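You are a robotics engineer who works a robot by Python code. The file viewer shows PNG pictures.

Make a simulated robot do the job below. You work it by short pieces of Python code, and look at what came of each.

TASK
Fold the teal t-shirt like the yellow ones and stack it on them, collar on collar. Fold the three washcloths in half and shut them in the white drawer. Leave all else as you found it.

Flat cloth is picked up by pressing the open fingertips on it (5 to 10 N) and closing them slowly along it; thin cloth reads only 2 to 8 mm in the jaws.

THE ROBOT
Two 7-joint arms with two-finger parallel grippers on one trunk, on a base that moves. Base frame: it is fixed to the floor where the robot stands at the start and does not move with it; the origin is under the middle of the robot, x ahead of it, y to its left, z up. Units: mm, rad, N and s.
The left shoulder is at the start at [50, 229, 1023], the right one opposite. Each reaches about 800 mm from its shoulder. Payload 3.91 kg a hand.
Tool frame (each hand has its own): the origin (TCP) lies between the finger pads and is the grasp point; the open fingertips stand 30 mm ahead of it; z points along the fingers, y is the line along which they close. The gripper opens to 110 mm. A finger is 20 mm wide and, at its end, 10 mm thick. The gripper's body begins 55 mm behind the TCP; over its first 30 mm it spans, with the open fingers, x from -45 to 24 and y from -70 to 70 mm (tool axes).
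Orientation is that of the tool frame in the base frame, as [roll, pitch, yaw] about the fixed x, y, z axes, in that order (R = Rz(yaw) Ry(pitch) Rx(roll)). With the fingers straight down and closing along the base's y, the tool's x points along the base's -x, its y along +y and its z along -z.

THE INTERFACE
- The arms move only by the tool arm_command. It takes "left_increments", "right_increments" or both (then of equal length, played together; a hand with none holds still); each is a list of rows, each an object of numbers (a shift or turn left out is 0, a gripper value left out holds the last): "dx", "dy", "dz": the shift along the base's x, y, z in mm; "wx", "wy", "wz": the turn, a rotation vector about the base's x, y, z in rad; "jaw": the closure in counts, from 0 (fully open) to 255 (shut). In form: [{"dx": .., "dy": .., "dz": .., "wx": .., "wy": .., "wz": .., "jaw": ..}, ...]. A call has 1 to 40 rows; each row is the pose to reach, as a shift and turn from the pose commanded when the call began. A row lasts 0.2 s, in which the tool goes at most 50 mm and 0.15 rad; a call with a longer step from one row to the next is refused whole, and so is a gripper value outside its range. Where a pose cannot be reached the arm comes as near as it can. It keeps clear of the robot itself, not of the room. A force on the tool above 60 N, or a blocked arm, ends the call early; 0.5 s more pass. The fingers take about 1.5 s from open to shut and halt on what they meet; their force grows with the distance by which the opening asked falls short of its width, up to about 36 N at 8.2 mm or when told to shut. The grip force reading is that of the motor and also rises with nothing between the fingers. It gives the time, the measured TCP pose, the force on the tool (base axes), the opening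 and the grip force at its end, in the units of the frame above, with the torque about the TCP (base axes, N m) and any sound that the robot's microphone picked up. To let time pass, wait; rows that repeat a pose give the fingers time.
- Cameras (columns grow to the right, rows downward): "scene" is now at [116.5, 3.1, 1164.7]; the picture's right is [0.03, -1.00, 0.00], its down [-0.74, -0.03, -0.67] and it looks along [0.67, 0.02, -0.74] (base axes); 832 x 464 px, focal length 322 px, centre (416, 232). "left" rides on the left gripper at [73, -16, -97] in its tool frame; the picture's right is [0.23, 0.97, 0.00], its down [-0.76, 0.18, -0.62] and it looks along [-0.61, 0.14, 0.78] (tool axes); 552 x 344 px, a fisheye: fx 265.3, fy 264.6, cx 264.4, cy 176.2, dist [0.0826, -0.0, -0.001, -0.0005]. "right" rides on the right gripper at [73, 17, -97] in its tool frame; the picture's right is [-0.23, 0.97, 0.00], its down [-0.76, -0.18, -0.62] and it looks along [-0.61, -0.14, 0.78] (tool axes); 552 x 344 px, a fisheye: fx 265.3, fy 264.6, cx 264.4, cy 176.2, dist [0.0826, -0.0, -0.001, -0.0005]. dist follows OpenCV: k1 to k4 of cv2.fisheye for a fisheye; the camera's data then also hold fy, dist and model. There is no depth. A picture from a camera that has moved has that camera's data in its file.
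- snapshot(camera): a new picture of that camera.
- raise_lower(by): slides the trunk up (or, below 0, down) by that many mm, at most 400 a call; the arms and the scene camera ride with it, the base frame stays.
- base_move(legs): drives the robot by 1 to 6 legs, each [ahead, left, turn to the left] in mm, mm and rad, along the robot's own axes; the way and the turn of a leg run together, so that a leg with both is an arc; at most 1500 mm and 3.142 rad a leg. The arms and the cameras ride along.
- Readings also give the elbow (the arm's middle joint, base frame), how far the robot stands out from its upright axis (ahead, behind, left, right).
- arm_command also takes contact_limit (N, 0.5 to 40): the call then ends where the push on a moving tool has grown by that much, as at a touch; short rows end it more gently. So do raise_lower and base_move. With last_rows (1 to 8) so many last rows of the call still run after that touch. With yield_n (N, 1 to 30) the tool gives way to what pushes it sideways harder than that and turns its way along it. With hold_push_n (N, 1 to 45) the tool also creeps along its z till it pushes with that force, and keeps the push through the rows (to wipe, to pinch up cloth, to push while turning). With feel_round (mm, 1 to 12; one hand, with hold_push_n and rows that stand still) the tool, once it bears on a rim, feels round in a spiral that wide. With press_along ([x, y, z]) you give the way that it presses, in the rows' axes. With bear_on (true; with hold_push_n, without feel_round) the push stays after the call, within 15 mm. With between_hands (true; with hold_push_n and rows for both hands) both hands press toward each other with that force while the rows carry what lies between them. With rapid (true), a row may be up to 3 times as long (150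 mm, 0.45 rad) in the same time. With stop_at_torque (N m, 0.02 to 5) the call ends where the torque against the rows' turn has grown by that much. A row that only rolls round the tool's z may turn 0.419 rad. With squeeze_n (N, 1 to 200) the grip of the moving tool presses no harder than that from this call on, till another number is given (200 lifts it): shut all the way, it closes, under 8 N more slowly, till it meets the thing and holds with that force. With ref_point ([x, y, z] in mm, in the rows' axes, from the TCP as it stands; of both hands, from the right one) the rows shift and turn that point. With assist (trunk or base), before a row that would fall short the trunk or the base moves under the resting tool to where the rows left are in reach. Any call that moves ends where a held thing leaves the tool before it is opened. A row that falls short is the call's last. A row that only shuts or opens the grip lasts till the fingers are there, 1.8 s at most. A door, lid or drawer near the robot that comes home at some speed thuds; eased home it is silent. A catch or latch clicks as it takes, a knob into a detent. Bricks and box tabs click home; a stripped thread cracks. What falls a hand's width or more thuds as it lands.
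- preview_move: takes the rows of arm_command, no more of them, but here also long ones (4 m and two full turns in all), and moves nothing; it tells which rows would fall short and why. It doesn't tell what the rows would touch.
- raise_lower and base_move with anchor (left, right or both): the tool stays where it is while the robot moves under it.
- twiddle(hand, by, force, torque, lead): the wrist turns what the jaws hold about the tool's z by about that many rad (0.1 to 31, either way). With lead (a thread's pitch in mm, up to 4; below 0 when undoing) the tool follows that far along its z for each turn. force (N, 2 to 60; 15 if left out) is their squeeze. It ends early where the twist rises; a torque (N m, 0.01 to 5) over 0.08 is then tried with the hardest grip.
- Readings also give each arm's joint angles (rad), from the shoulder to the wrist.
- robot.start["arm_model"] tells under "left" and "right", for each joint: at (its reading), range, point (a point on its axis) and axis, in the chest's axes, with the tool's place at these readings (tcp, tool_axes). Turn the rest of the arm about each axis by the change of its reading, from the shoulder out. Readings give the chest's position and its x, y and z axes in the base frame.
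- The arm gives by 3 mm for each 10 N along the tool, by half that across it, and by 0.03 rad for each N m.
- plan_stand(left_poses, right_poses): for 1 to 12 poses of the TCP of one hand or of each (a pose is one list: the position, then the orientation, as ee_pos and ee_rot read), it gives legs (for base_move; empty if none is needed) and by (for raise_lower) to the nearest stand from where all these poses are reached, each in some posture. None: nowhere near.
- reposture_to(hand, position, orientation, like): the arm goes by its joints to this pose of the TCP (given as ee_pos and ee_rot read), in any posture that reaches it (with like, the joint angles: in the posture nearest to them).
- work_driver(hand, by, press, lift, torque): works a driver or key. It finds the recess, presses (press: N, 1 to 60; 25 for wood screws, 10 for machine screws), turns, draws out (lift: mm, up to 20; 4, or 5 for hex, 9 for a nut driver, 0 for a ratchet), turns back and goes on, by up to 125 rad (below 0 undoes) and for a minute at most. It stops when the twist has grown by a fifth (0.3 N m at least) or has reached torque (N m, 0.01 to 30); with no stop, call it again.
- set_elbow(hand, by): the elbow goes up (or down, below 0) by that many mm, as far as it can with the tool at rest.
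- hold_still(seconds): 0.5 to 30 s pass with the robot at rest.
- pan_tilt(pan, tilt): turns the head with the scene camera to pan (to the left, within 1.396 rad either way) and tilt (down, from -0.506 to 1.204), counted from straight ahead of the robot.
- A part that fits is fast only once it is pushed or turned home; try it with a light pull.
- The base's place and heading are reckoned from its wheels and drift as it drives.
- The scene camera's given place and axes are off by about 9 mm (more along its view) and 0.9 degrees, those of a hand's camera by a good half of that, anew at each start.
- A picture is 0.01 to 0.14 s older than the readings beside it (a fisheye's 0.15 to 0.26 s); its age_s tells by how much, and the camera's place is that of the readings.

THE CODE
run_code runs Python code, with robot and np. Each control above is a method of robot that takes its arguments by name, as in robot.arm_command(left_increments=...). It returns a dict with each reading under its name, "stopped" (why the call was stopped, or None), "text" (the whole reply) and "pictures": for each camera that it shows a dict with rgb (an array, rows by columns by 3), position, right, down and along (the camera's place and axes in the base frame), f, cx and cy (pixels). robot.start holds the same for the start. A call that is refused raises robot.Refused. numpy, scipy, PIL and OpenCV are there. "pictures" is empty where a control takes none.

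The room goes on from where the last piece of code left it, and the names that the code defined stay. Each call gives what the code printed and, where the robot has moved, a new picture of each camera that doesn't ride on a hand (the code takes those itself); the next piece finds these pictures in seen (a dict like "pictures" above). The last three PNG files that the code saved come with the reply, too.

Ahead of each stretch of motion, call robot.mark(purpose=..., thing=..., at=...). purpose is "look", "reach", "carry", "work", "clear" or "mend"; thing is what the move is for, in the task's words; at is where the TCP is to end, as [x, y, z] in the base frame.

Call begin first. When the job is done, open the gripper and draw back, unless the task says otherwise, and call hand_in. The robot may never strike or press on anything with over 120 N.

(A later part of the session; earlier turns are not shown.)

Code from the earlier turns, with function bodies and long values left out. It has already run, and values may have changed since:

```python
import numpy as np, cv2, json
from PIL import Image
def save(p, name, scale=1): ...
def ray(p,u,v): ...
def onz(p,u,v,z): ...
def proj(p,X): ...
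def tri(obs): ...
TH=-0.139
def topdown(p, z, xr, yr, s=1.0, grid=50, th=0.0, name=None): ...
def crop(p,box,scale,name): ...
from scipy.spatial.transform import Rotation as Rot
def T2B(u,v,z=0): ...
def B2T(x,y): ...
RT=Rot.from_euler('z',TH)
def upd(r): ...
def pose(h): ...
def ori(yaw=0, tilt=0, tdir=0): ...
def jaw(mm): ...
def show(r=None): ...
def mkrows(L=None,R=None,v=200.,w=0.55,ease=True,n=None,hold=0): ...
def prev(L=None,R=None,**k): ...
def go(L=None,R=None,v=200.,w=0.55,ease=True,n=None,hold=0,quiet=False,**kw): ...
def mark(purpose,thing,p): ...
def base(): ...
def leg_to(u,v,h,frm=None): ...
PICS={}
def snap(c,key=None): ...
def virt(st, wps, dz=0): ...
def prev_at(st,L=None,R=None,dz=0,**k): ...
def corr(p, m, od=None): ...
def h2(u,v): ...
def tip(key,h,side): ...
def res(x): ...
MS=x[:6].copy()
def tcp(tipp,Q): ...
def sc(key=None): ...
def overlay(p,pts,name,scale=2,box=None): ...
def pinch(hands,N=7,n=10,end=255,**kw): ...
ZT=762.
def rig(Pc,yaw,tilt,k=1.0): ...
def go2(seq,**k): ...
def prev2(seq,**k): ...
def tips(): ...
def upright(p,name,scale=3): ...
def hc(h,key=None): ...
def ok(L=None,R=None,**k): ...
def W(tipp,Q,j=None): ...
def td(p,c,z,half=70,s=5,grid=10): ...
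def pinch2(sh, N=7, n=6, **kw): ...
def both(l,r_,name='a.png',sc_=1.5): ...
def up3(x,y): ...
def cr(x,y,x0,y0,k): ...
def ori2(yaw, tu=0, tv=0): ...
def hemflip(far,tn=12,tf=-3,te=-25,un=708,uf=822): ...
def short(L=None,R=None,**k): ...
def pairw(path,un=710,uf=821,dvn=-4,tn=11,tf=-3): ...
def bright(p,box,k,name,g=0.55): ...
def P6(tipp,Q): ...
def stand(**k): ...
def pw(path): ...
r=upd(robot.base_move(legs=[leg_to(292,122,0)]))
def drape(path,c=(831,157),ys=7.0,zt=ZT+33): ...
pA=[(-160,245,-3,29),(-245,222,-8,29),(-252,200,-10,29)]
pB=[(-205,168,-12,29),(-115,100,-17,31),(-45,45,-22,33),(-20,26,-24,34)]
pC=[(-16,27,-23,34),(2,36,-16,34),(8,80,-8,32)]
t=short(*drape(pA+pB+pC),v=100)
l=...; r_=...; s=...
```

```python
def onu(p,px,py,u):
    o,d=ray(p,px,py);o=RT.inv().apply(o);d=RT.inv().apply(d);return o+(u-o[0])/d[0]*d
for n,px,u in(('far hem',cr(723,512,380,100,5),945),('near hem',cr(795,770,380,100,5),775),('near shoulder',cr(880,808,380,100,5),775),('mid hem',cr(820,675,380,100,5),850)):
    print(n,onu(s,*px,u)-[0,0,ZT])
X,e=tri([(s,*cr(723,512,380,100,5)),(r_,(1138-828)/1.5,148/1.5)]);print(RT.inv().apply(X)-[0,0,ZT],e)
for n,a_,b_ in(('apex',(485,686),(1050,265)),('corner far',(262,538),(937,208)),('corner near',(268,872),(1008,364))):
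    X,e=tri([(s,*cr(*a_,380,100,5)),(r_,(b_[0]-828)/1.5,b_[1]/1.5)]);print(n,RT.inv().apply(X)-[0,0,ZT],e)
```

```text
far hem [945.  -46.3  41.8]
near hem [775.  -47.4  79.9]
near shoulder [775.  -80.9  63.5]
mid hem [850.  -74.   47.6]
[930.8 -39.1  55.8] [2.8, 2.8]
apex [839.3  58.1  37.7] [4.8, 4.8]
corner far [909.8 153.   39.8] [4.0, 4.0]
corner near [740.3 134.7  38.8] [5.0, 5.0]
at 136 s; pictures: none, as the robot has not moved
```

```python
pB=[(-258,184,-13,29),(-190,162,-15,29),(-112,102,-18,31),(-47,48,-22,33),(-22,28,-24,34)]
L1,R1=drape(pB)
t=short(L1,R1,v=90);print(t)
if t=='OK':
    go(L1,R1,v=90)
    s=sc();l=hc('left');r_=hc('right');both(l,r_);crop(s,(340,150,620,330),5,'b.png')
    Image.fromarray(np.hstack([topdown(p,ZT+58,(700,1000),(-110,200),1.8,20,TH) for p in (s,l,r_)])).save('c.png')
```

```text
OK
t=140.3 stopped=None
 left p=[763.9 133.7 846.4] z=[ 0.59 -0.27 -0.76] F=[ 1.3 -1.   0.7] open=7.6 grip=18.1 q=[ 1.39  0.52 -1.93  1.95 -2.65  1.01 -1.02]
 right p=[874.7 155.5 850.1] z=[ 0.38 -0.34 -0.86] F=[-0.7 -1.   1.1] open=7.4 grip=16.0 q=[ 1.39 -0.38 -1.93  0.57 -1.96  1.36  0.88]
 base [290.7  99.3] h=-0.012 chest z=1154 out=[630.0, 300.0, 440.0, 300.0]
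 left joints allow a turn about the tool's z of: [2.618, -2.094]
 right joints allow a turn about the tool's z of: [2.094, -3.84]
 stops so far: 1
at 141 s; pictures: scene, a.png, b.png, c.png
```

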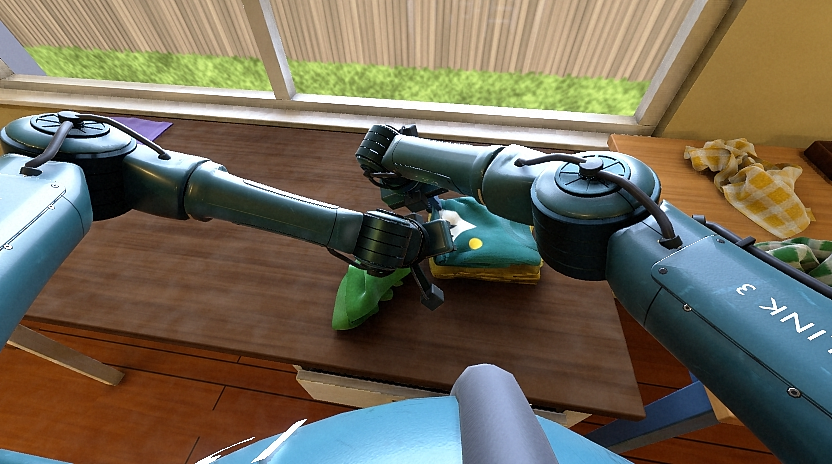

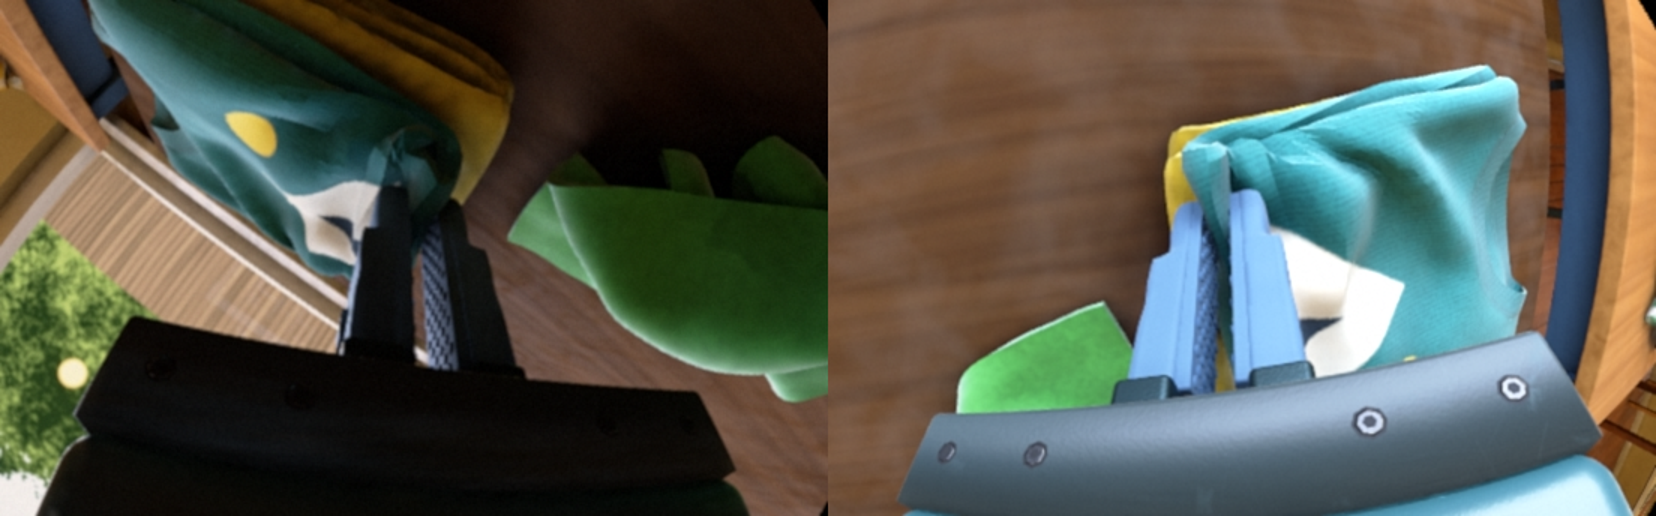

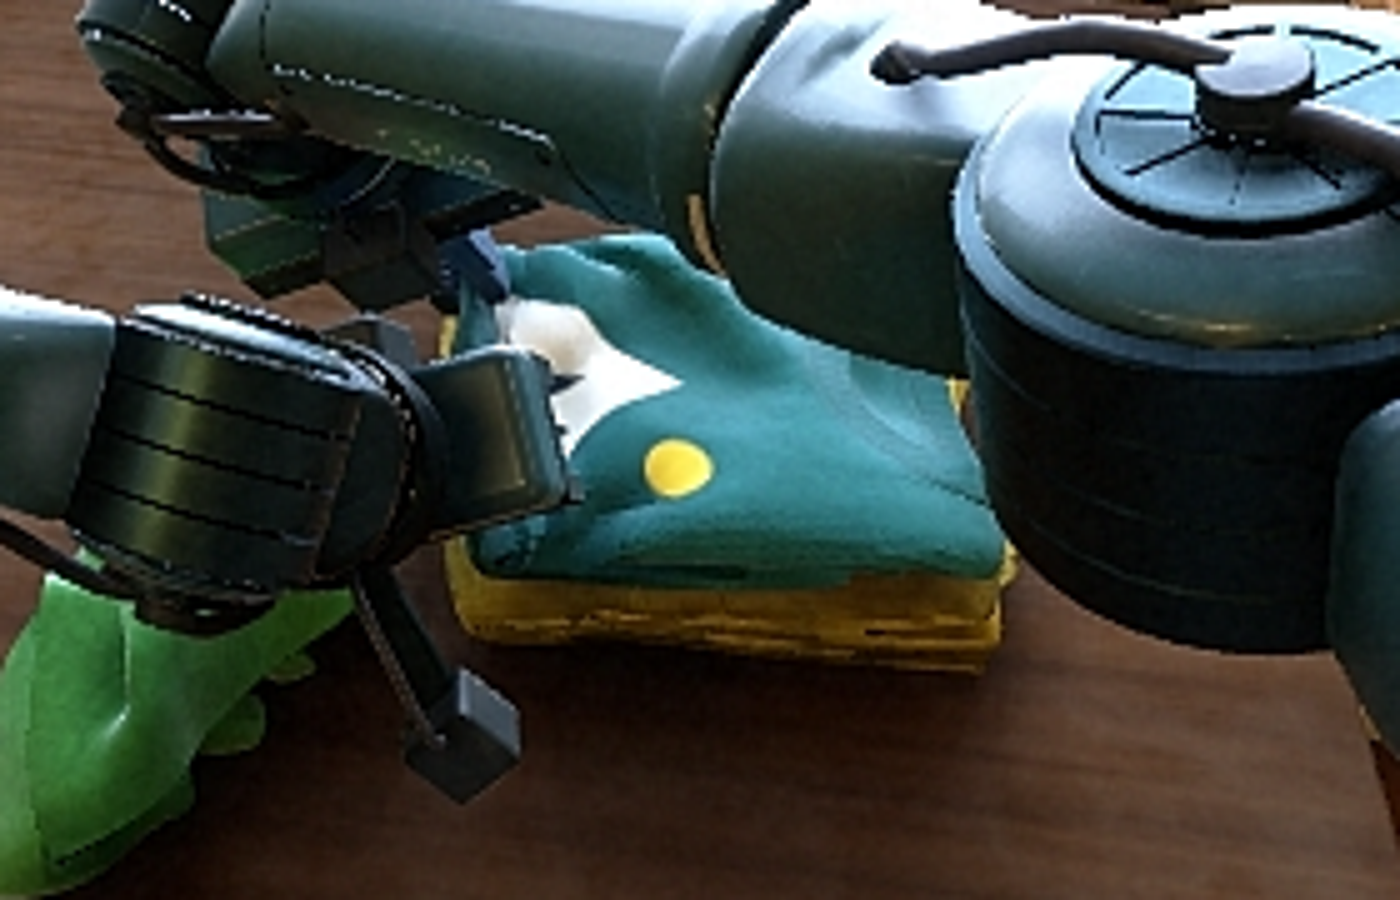

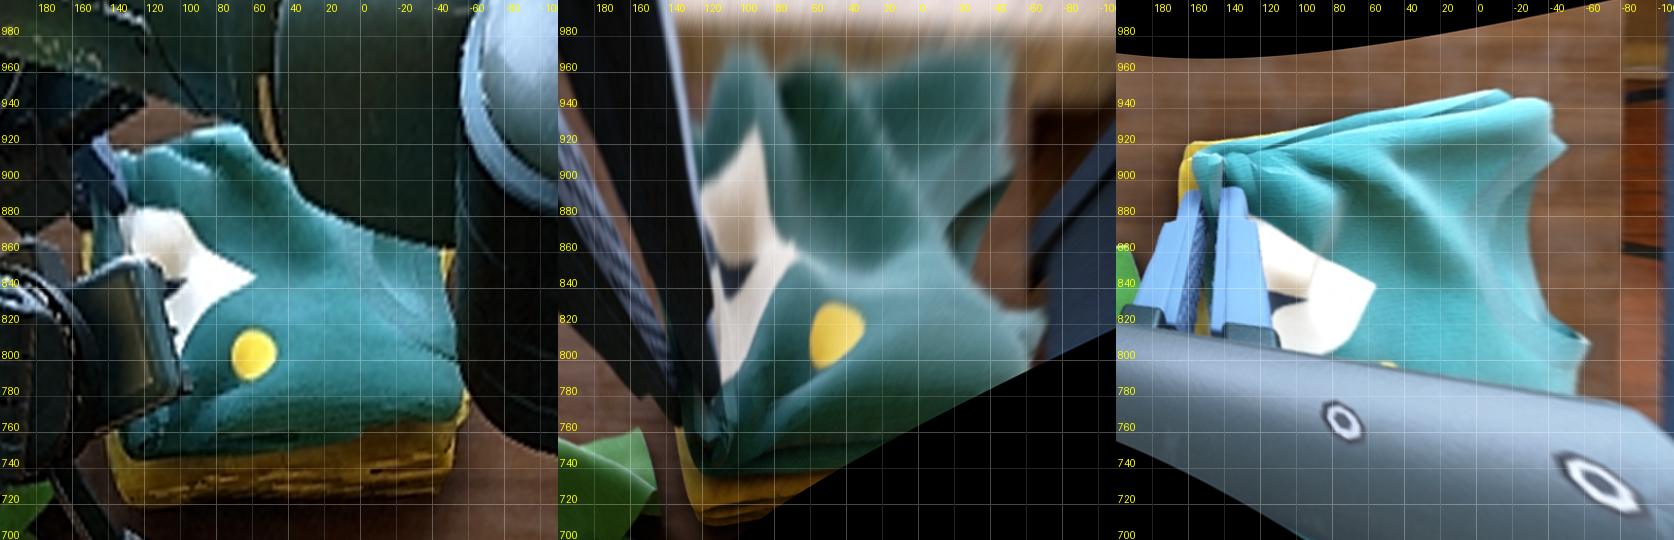

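```python
pC=[(-16,33,-21,34),(0,39,-14,34),(14,52,-8,33),(20,100,-4,30)]
L1,R1=drape(pC);js=(jaw(20),jaw(22),jaw(22),jaw(22))
L1=[(p,q,j) for (p,q,_),j in zip(L1,js)];R1=[(p,q,j) for (p,q,_),j in zip(R1,js)]
Lx=[W((760,330,ZT+150),ori2(0,15,0),jaw(30))];Rx=[W((830,120,ZT+200),ori2(-175,15,0),jaw(30))]
t=short(L1+Lx,R1+Rx,v=60);print(t)
if t=='OK':
    mark('clear','teal t-shirt',Lx[-1][0])
    go(L1[:1],R1[:1],n=3,ease=False,quiet=True)
    go(L1[1:3],R1[1:3],v=45,ease=False,quiet=True)
    go(L1[3:]+Lx,R1[3:]+Rx,v=150)
    s=sc('s10');r_=hc('right','r10');upright(r_,'a.png');crop(s,(340,150,620,330),5,'b.png')
    Image.fromarray(np.hstack([topdown(p,ZT+58,(700,1000),(-110,200),2.6,20,TH) for p in (s,r_)])).save('c.png')
```

```text
OK
t=145.8 stopped=None
 left p=[752.3 329.8 941.5] z=[ 0.26 -0.01 -0.96] F=[ 0.2 -0.2 -0.3] open=28.6 grip=0.1 q=[ 1.78  0.97 -1.92  2.02 -1.78  1.23 -2.04]
 right p=[822.  119.5 990.6] z=[ 0.26  0.   -0.97] F=[ 0.4  0.2 -0.2] open=29.2 grip=0.1 q=[ 1.67  0.13 -1.64  1.35 -1.71  1.44  1.14]
 base [290.7  99.3] h=-0.010 chest z=1154 out=[600.0, 300.0, 550.0, 310.0]
 left joints allow a turn about the tool's z of: [0.873, -5.061]
 right joints allow a turn about the tool's z of: [1.92, -4.014]
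 stops so far: 1
at 146 s; pictures: scene, a.png, b.png, c.png
```

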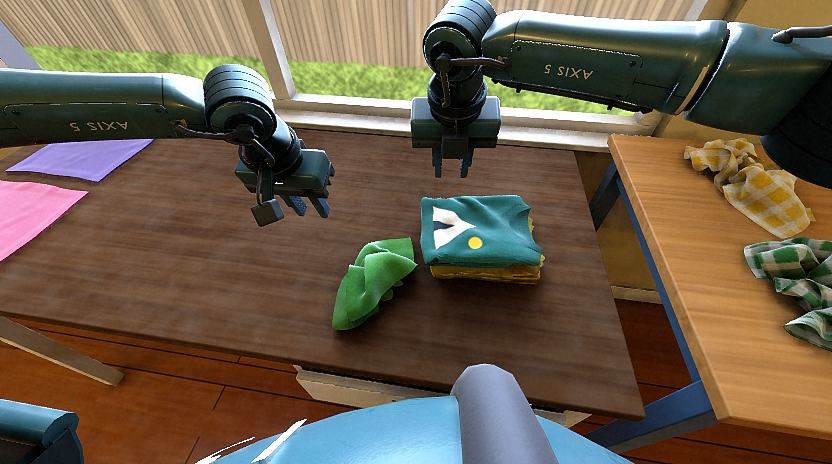

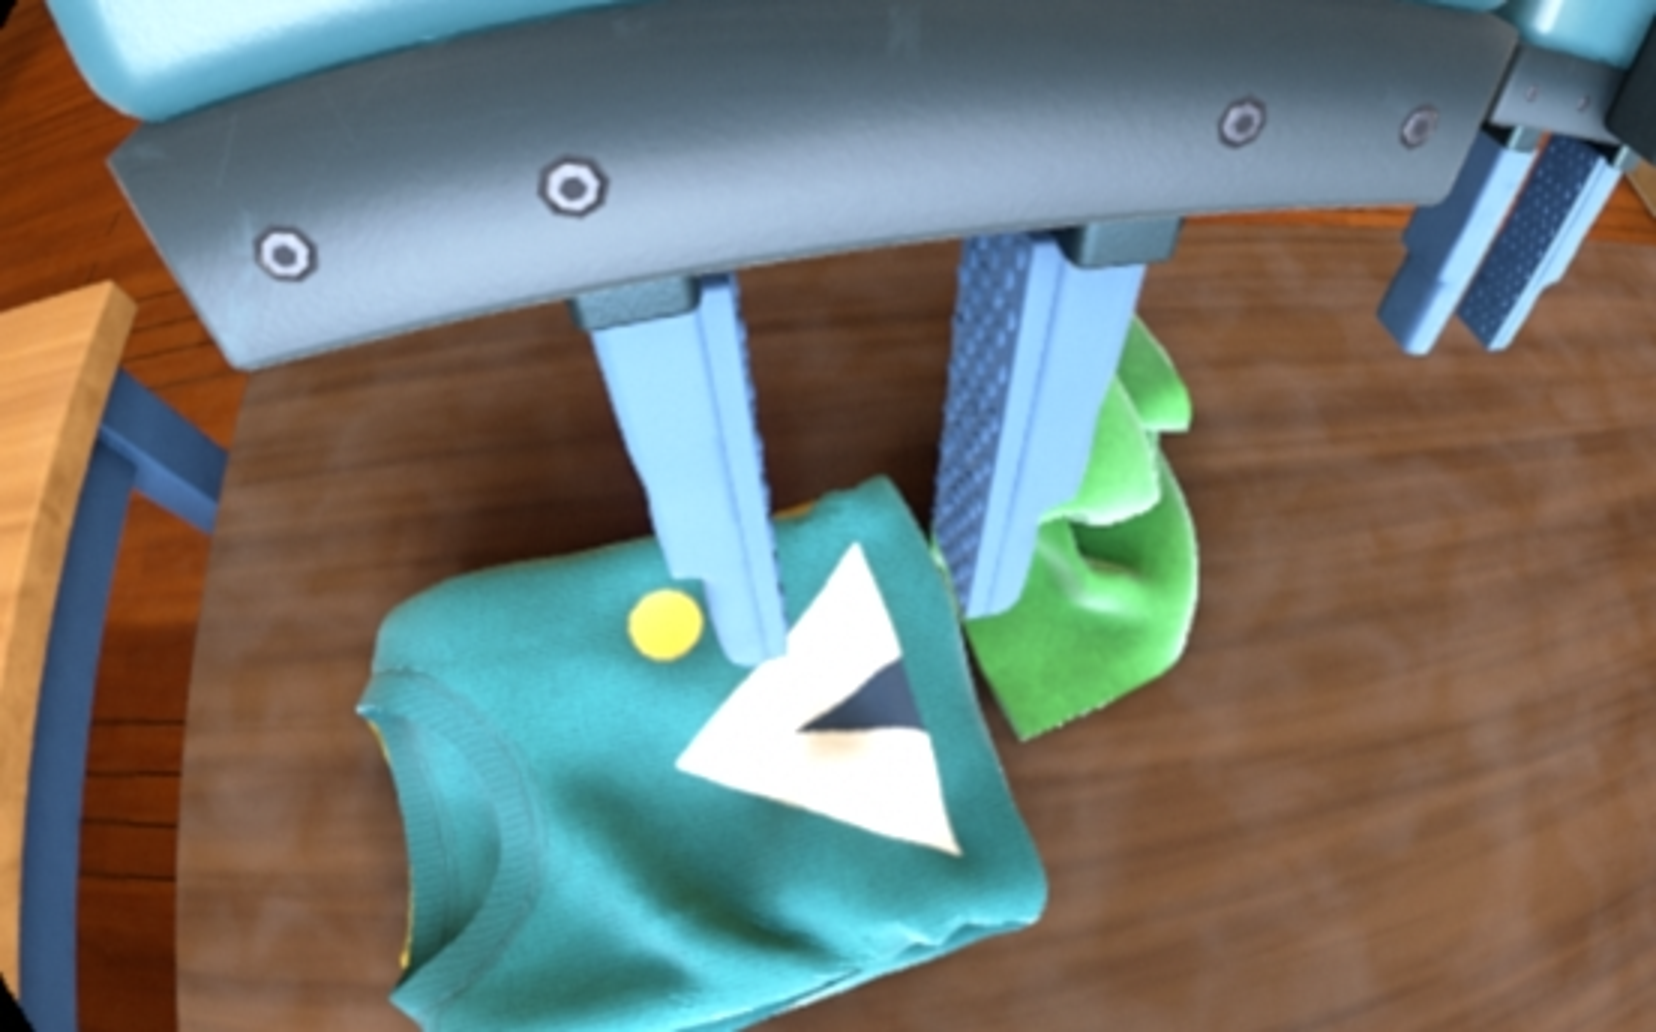

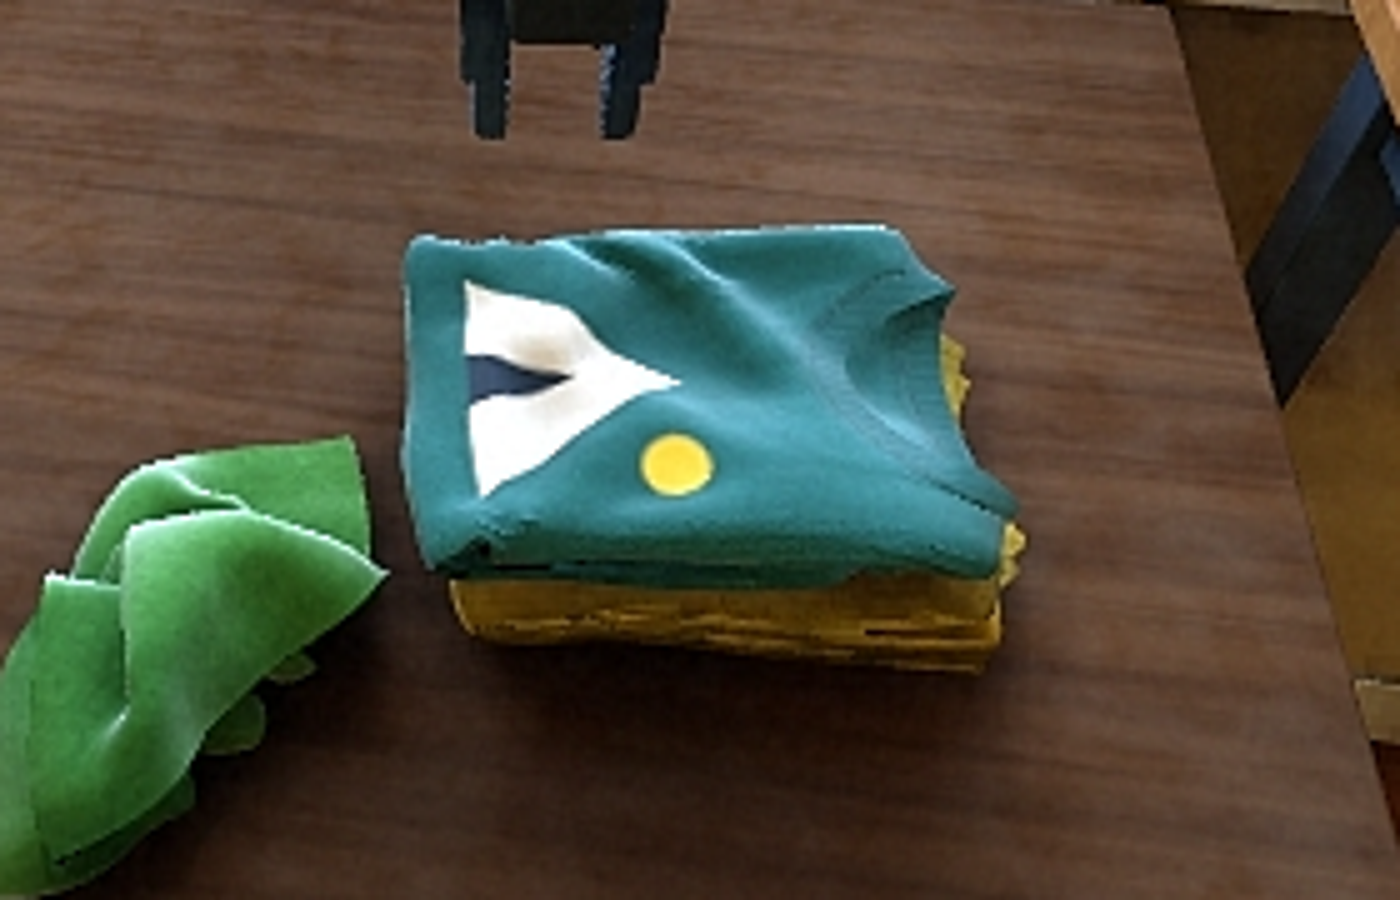

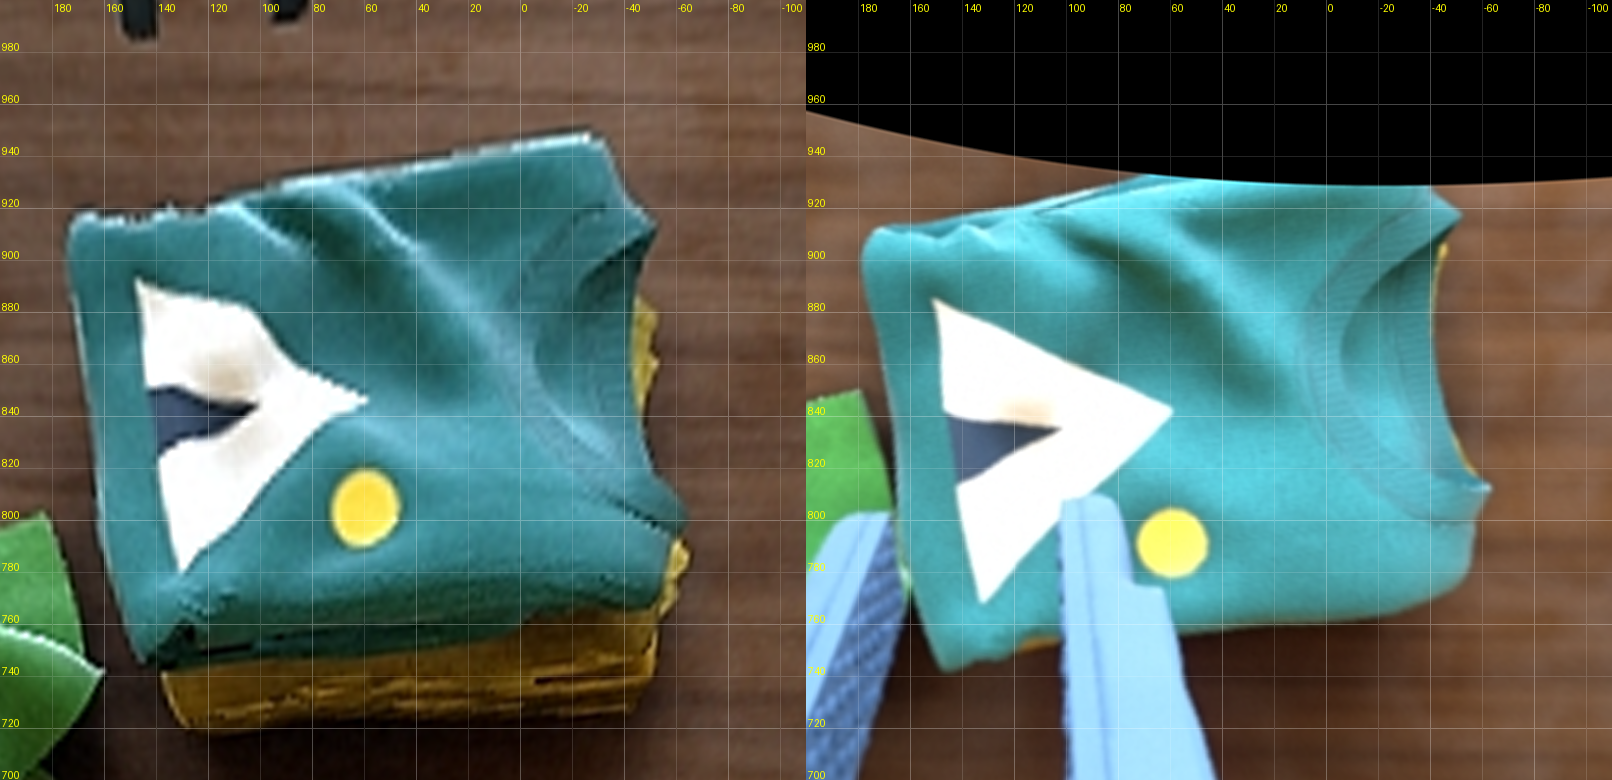

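```python
l=hc('left','l10');upright(l,'a.png')
def tile(items,name,H=560):
    ims=[]
    for p,box,flip in items:
        im=(255*(p['rgb']/255.)**0.8).astype(np.uint8);I=Image.fromarray(im).crop(box)
        if flip:I=I.rotate(180)
        ims.append(I.resize((int(I.width*H/I.height),H),Image.BICUBIC))
    Wd=Image.new('RGB',(sum(i.width for i in ims),H));x=0
    for i in ims:Wd.paste(i,(x,0));x+=i.width
    Wd.save(name)
tile([(PICS['s3'],(525,220,645,380),0),(PICS['s5'],(640,295,755,445),0),(PICS['s10'],(325,230,425,340),0)],'b.png',700)
tile([(PICS['s2'],(555,195,670,265),0),(PICS['s0'],(325,100,410,165),0)],'c.png',540)
```

```text
at 146 s; pictures: a.png, b.png, c.png
```

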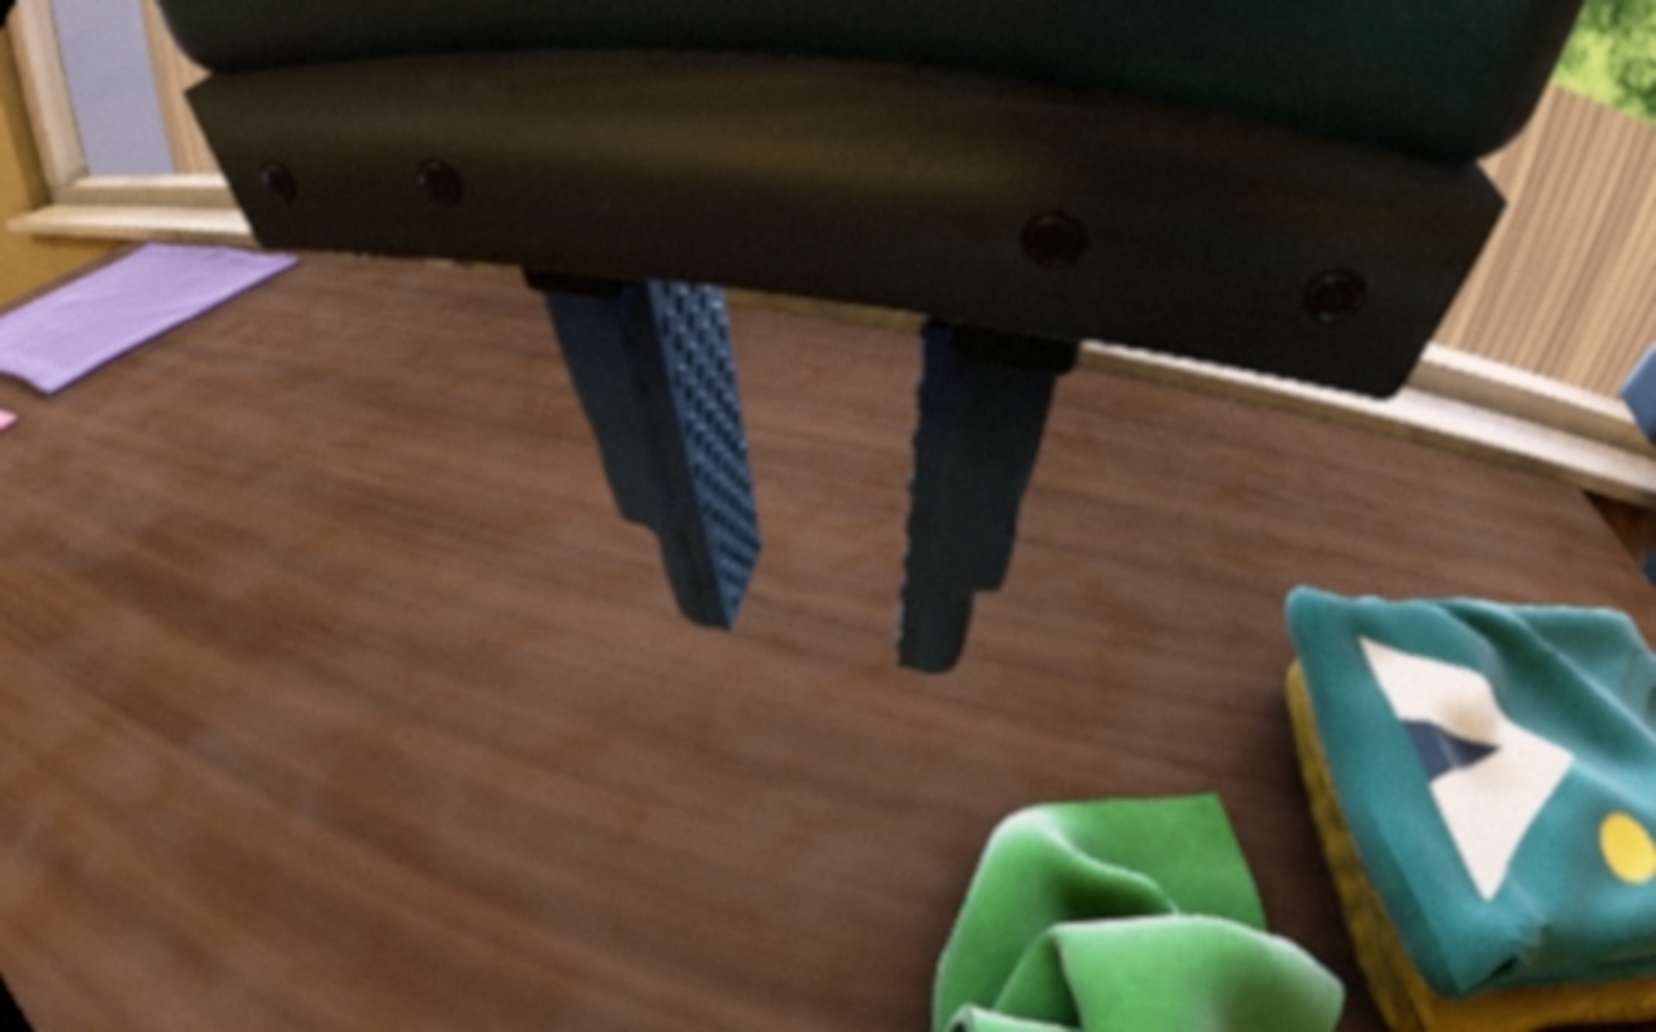

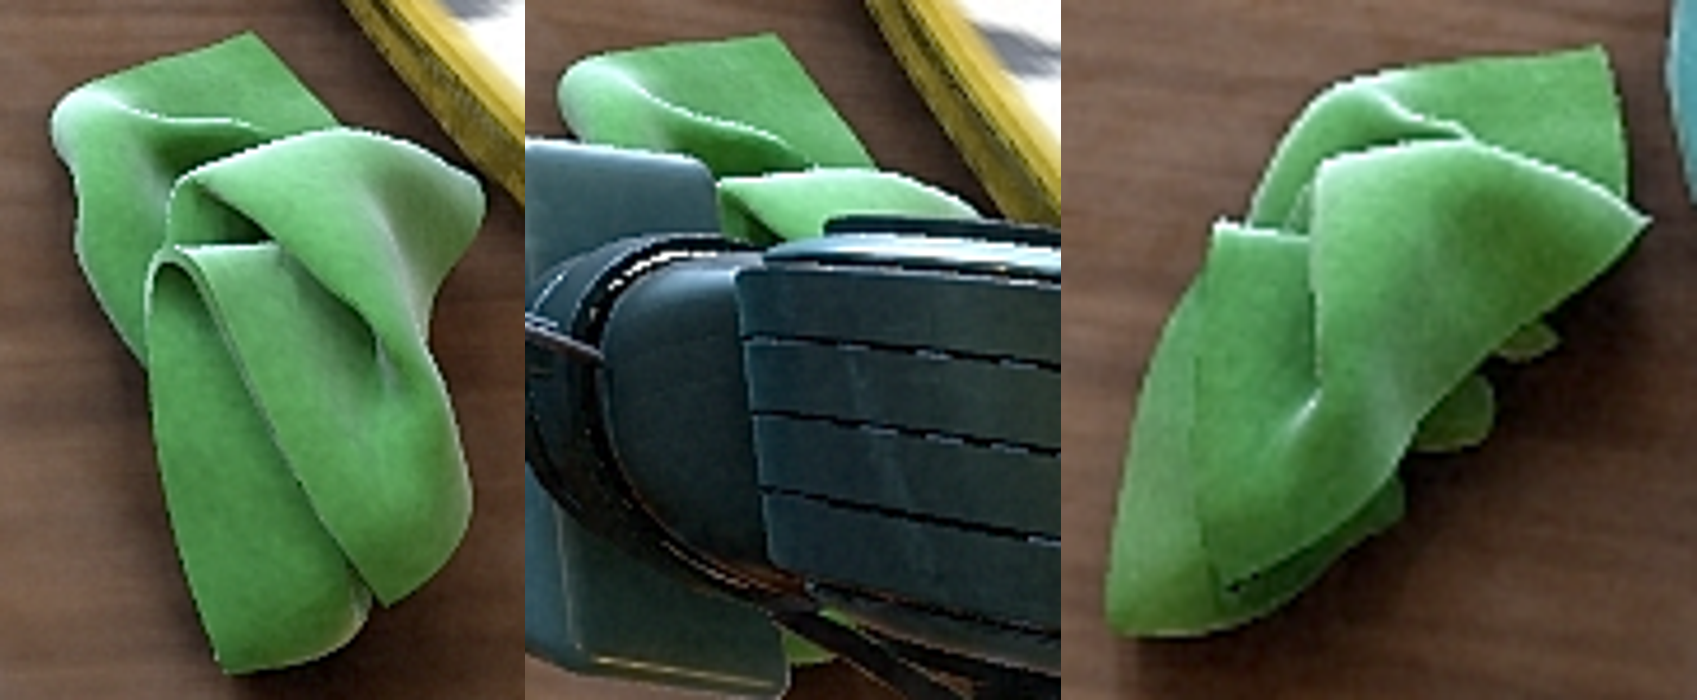

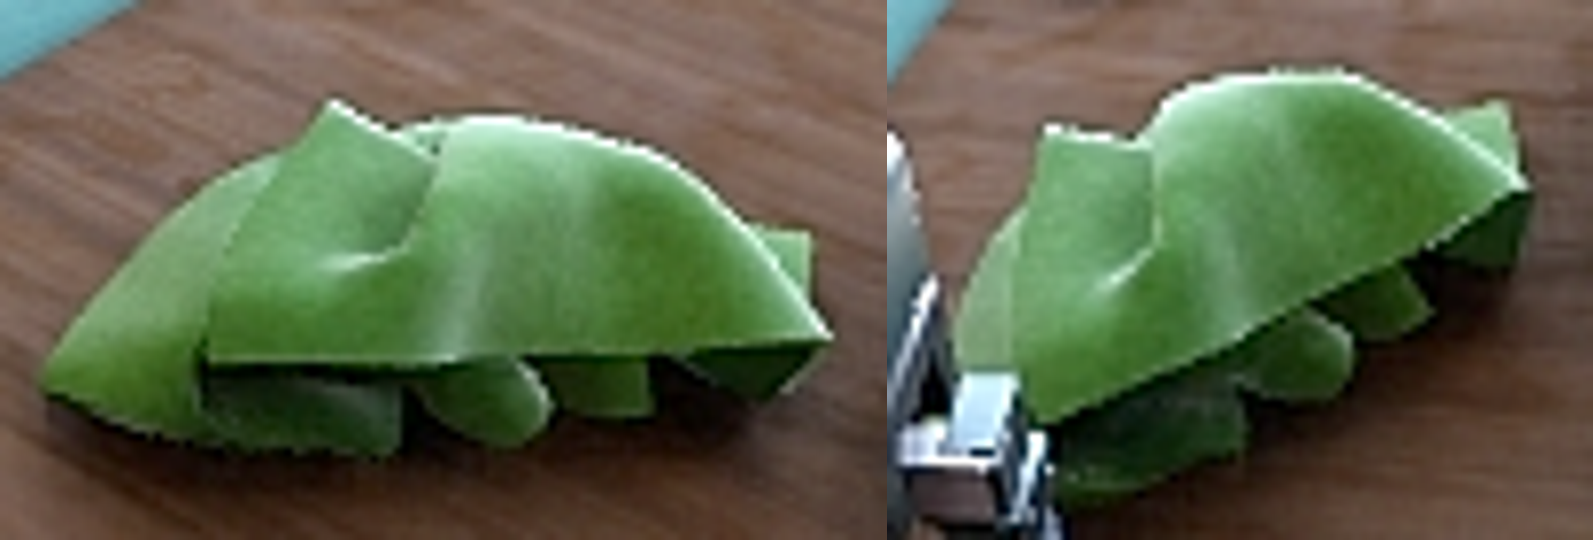

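```python
s3=corr(PICS['s3'],MS);s10=corr(PICS['s10'],MS)
for n,a_,b_ in(('B',(612.6,357.9),(349.7,322.6)),('C',(574.9,373.2),(332.1,328.6)),('A',(581.8,227),(409.4,237)),('loop',cr(170,248,525,220,4.375),cr(1218-1062,224,325,230,6.364)),('tipR',cr(484,205,525,220,4.375),cr(1648-1062,220,325,230,6.364))):
    X,e=tri([(s3,*a_),(s10,*b_)]);print(n,RT.inv().apply(X)-[0,0,ZT],e)
topdown(s10,ZT+25,(590,890),(120,380),3.5,20,TH,'a.png');topdown(s3,ZT+25,(590,890),(120,380),3.5,20,TH,'b.png');
```

```text
B [631.2 257.7  28.4] [0.3, 0.3]
C [627.4 292.7   1.2] [1.5, 1.5]
A [847.3 190.9   2.9] [0.6, 0.6]
loop [730.  282.8  48.3] [1.0, 1.0]
tipR [755.5 163.9  27.7] [5.9, 5.9]
at 146 s; pictures: a.png, b.png
```

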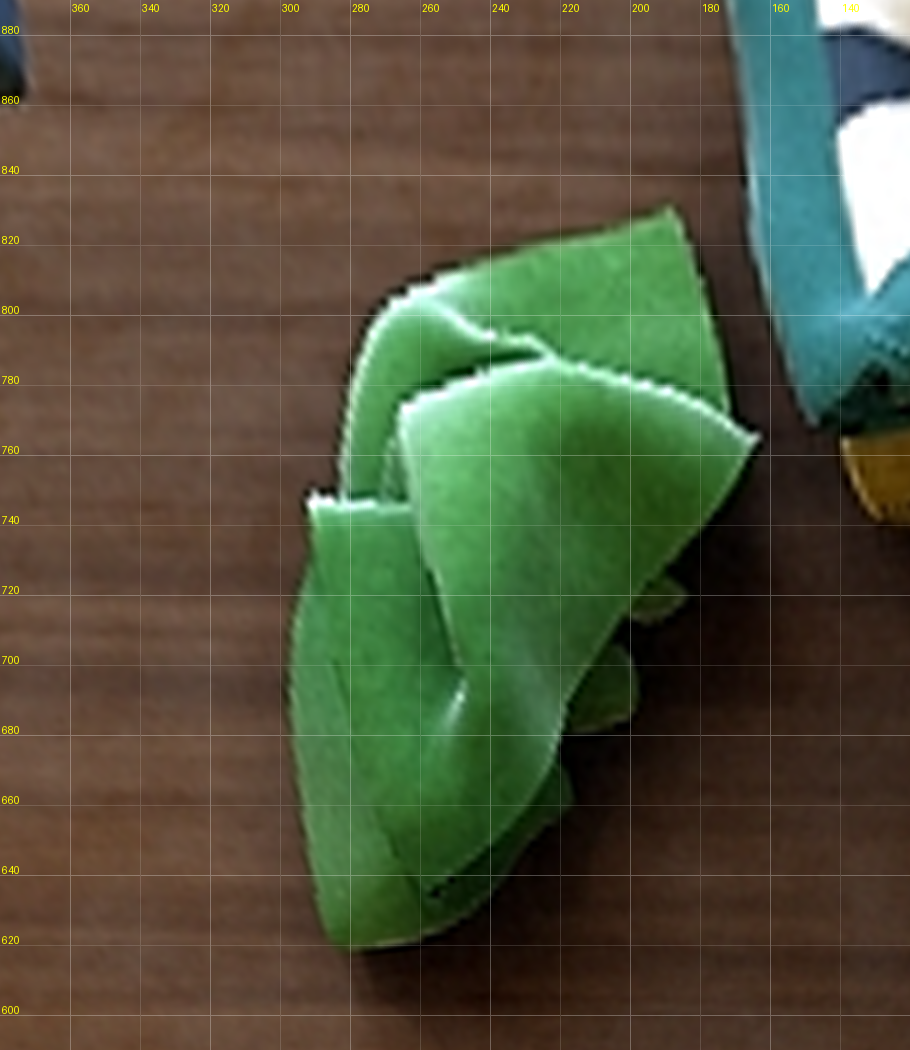

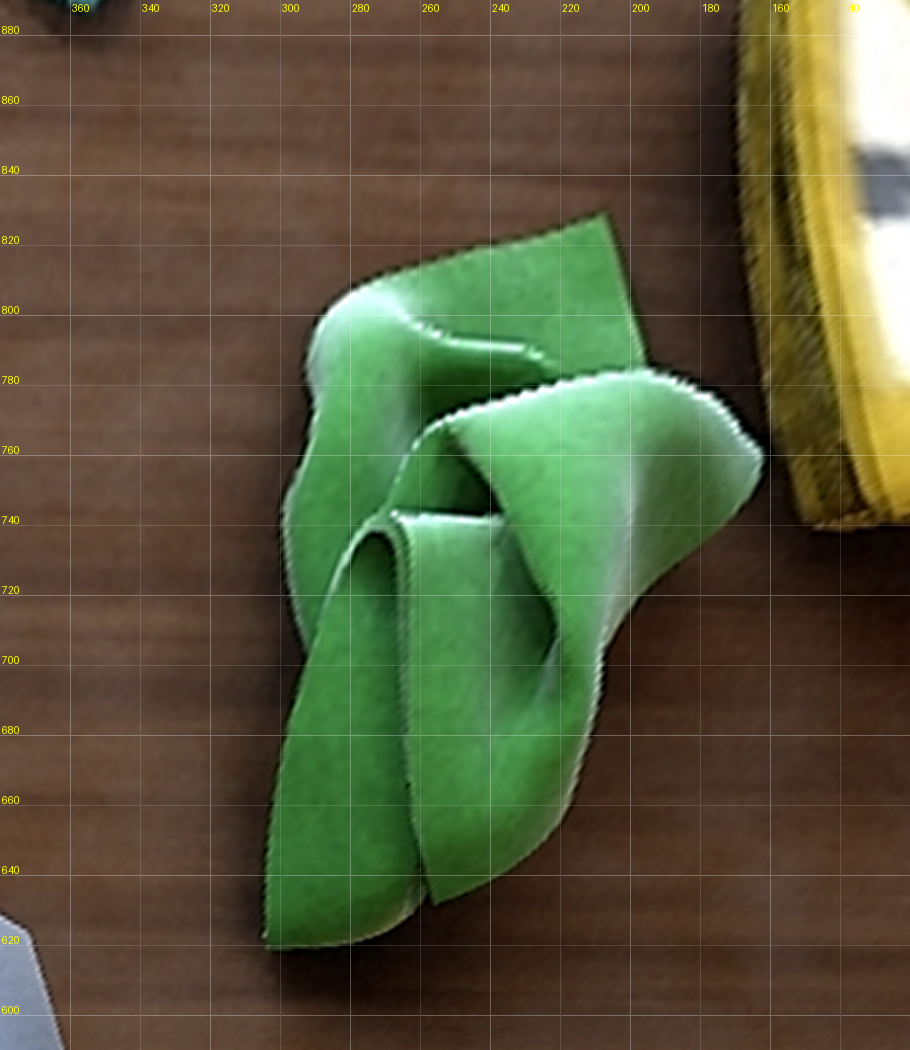

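```python
QA=ori(102,7,192);QB=ori(-230,52,40)
dB=QB.apply([0,0,1])
tB=np.array([648,250,ZT+36])
Lh=[W((800,270,ZT+130),ori(60,8,0),jaw(34)),W((832,212,ZT+60),QA,jaw(34))]
Rh=[W((700,140,ZT+170),ori(-205,28,30),jaw(30)),W(tB-50*dB+[0,0,10],QB,jaw(30))]
Lg=[W((835,208,ZT+3),QA)];Rg=[W(tB,QB)]
Ll=[W((830,240,ZT+120),ori(100,5,250)),W((790,330,ZT+260),ori(95,20,270)),W((720,380,ZT+330),ori(90,30,270))]
Rl=[W((630,230,ZT+150),ori(-200,35,60)),W((650,150,ZT+265),ori(-140,15,80)),W((720,120,ZT+330),ori(-90,10,90))]
print(short(Lh,Rh),short(Lh+Lg,Rh+Rg),short(Lh+Lg+Ll,Rh+Rg+Rl))
```

```text
19: right: row 17, 18, 19 (row 17: joint 5, 7 at its end; short by 5.0 mm and 0.017 rad 21: right: row 18, 19, 20, 21 (row 18: joint 5, 7 at its end; short by 20.0 mm and 0.07 rad 40: right: row 16, 17, 18, 19 (row 16: joint 5, 7 at its end; short by 32.0 mm and 0.122 rad
at 146 s; pictures: scene
```

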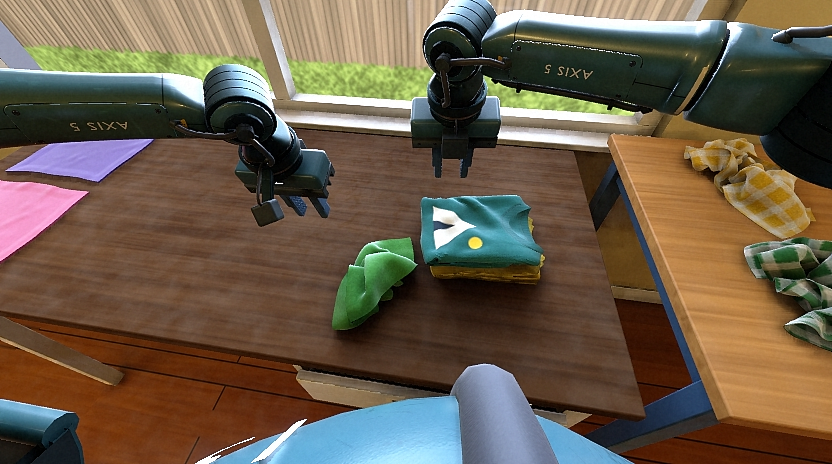

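```python
for az in (40,55,70):
  for tl in (40,50):
    for dz in (0,-120):
        QB=ori(az-270,tl,az);dB=QB.apply([0,0,1]);st=base()
        Rh=[W((700,140,ZT+170),ori(-200,25,az),jaw(30)),W(tB-50*dB+[0,0,10],QB,jaw(30))];Rg=[W(tB,QB)]
        print(az,tl,dz,short(virt(st,Lh+Lg+Ll,dz),virt(st,Rh+Rg+Rl,dz)))
```

```text
40 40 0 OK
40 40 -120 OK
40 50 0 40: right: row 16, 17, 18, 19 (row 16: joint 5, 7 at its end; short by 7.0 mm and 0.035 rad
40 50 -120 OK
55 40 0 OK
55 40 -120 OK
55 50 0 40: right: row 17, 18, 19 (row 17: joint 5 at its end; short by 11.0 mm and 0.035 rad
55 50 -120 OK
70 40 0 OK
70 40 -120 OK
70 50 0 OK
70 50 -120 OK
at 146 s; pictures: scene
```

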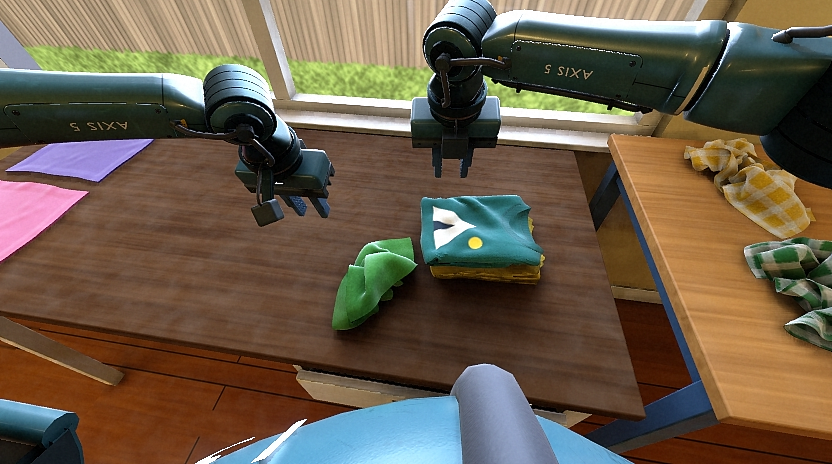

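```python
QB=ori(50-270,44,50);dB=QB.apply([0,0,1])
Rh=[W((700,150,ZT+170),ori(-200,25,50),jaw(30)),W(tB-45*dB+[0,0,5],QB,jaw(30))]
Lh=[W((800,270,ZT+125),ori(60,8,0),jaw(34)),W((832,212,ZT+55),QA,jaw(34))]
t=short(Lh,Rh);print(t)
if t=='OK':
    mark('reach','green washcloth',Lh[-1][0])
    go(Lh,Rh,v=160)
    l=hc('left','l11');r_=hc('right','r11');s=sc('s11');upright(r_,'a.png');upright(l,'b.png')
    Image.fromarray(np.hstack([td(l,(825,215),ZT+3,80),td(r_,(650,250),ZT+32,80)])).save('c.png')
```

```text
OK
t=150.1 stopped=None
 left p=[835.5 212.6 846.3] z=[-0.13 -0.03 -0.99] F=[-0.3 -0.1 -0.1] open=34.6 grip=0.1 q=[ 1.47  0.33 -1.81  1.1  -1.42  1.36 -0.59]
 right p=[613.9 210.6 856.7] z=[ 0.45  0.54 -0.72] F=[-0.   0.2 -0.3] open=29.2 grip=0.1 q=[ 1.08  0.23 -1.75  2.08 -2.82  1.19  2.72]
 base [290.7  99.3] h=-0.010 chest z=1153 out=[620.0, 300.0, 390.0, 340.0]
 left joints allow a turn about the tool's z of: [2.269, -3.665]
 right joints allow a turn about the tool's z of: [0.524, -6.283]
 stops so far: 1
at 150 s; pictures: scene, a.png, b.png, c.png
```

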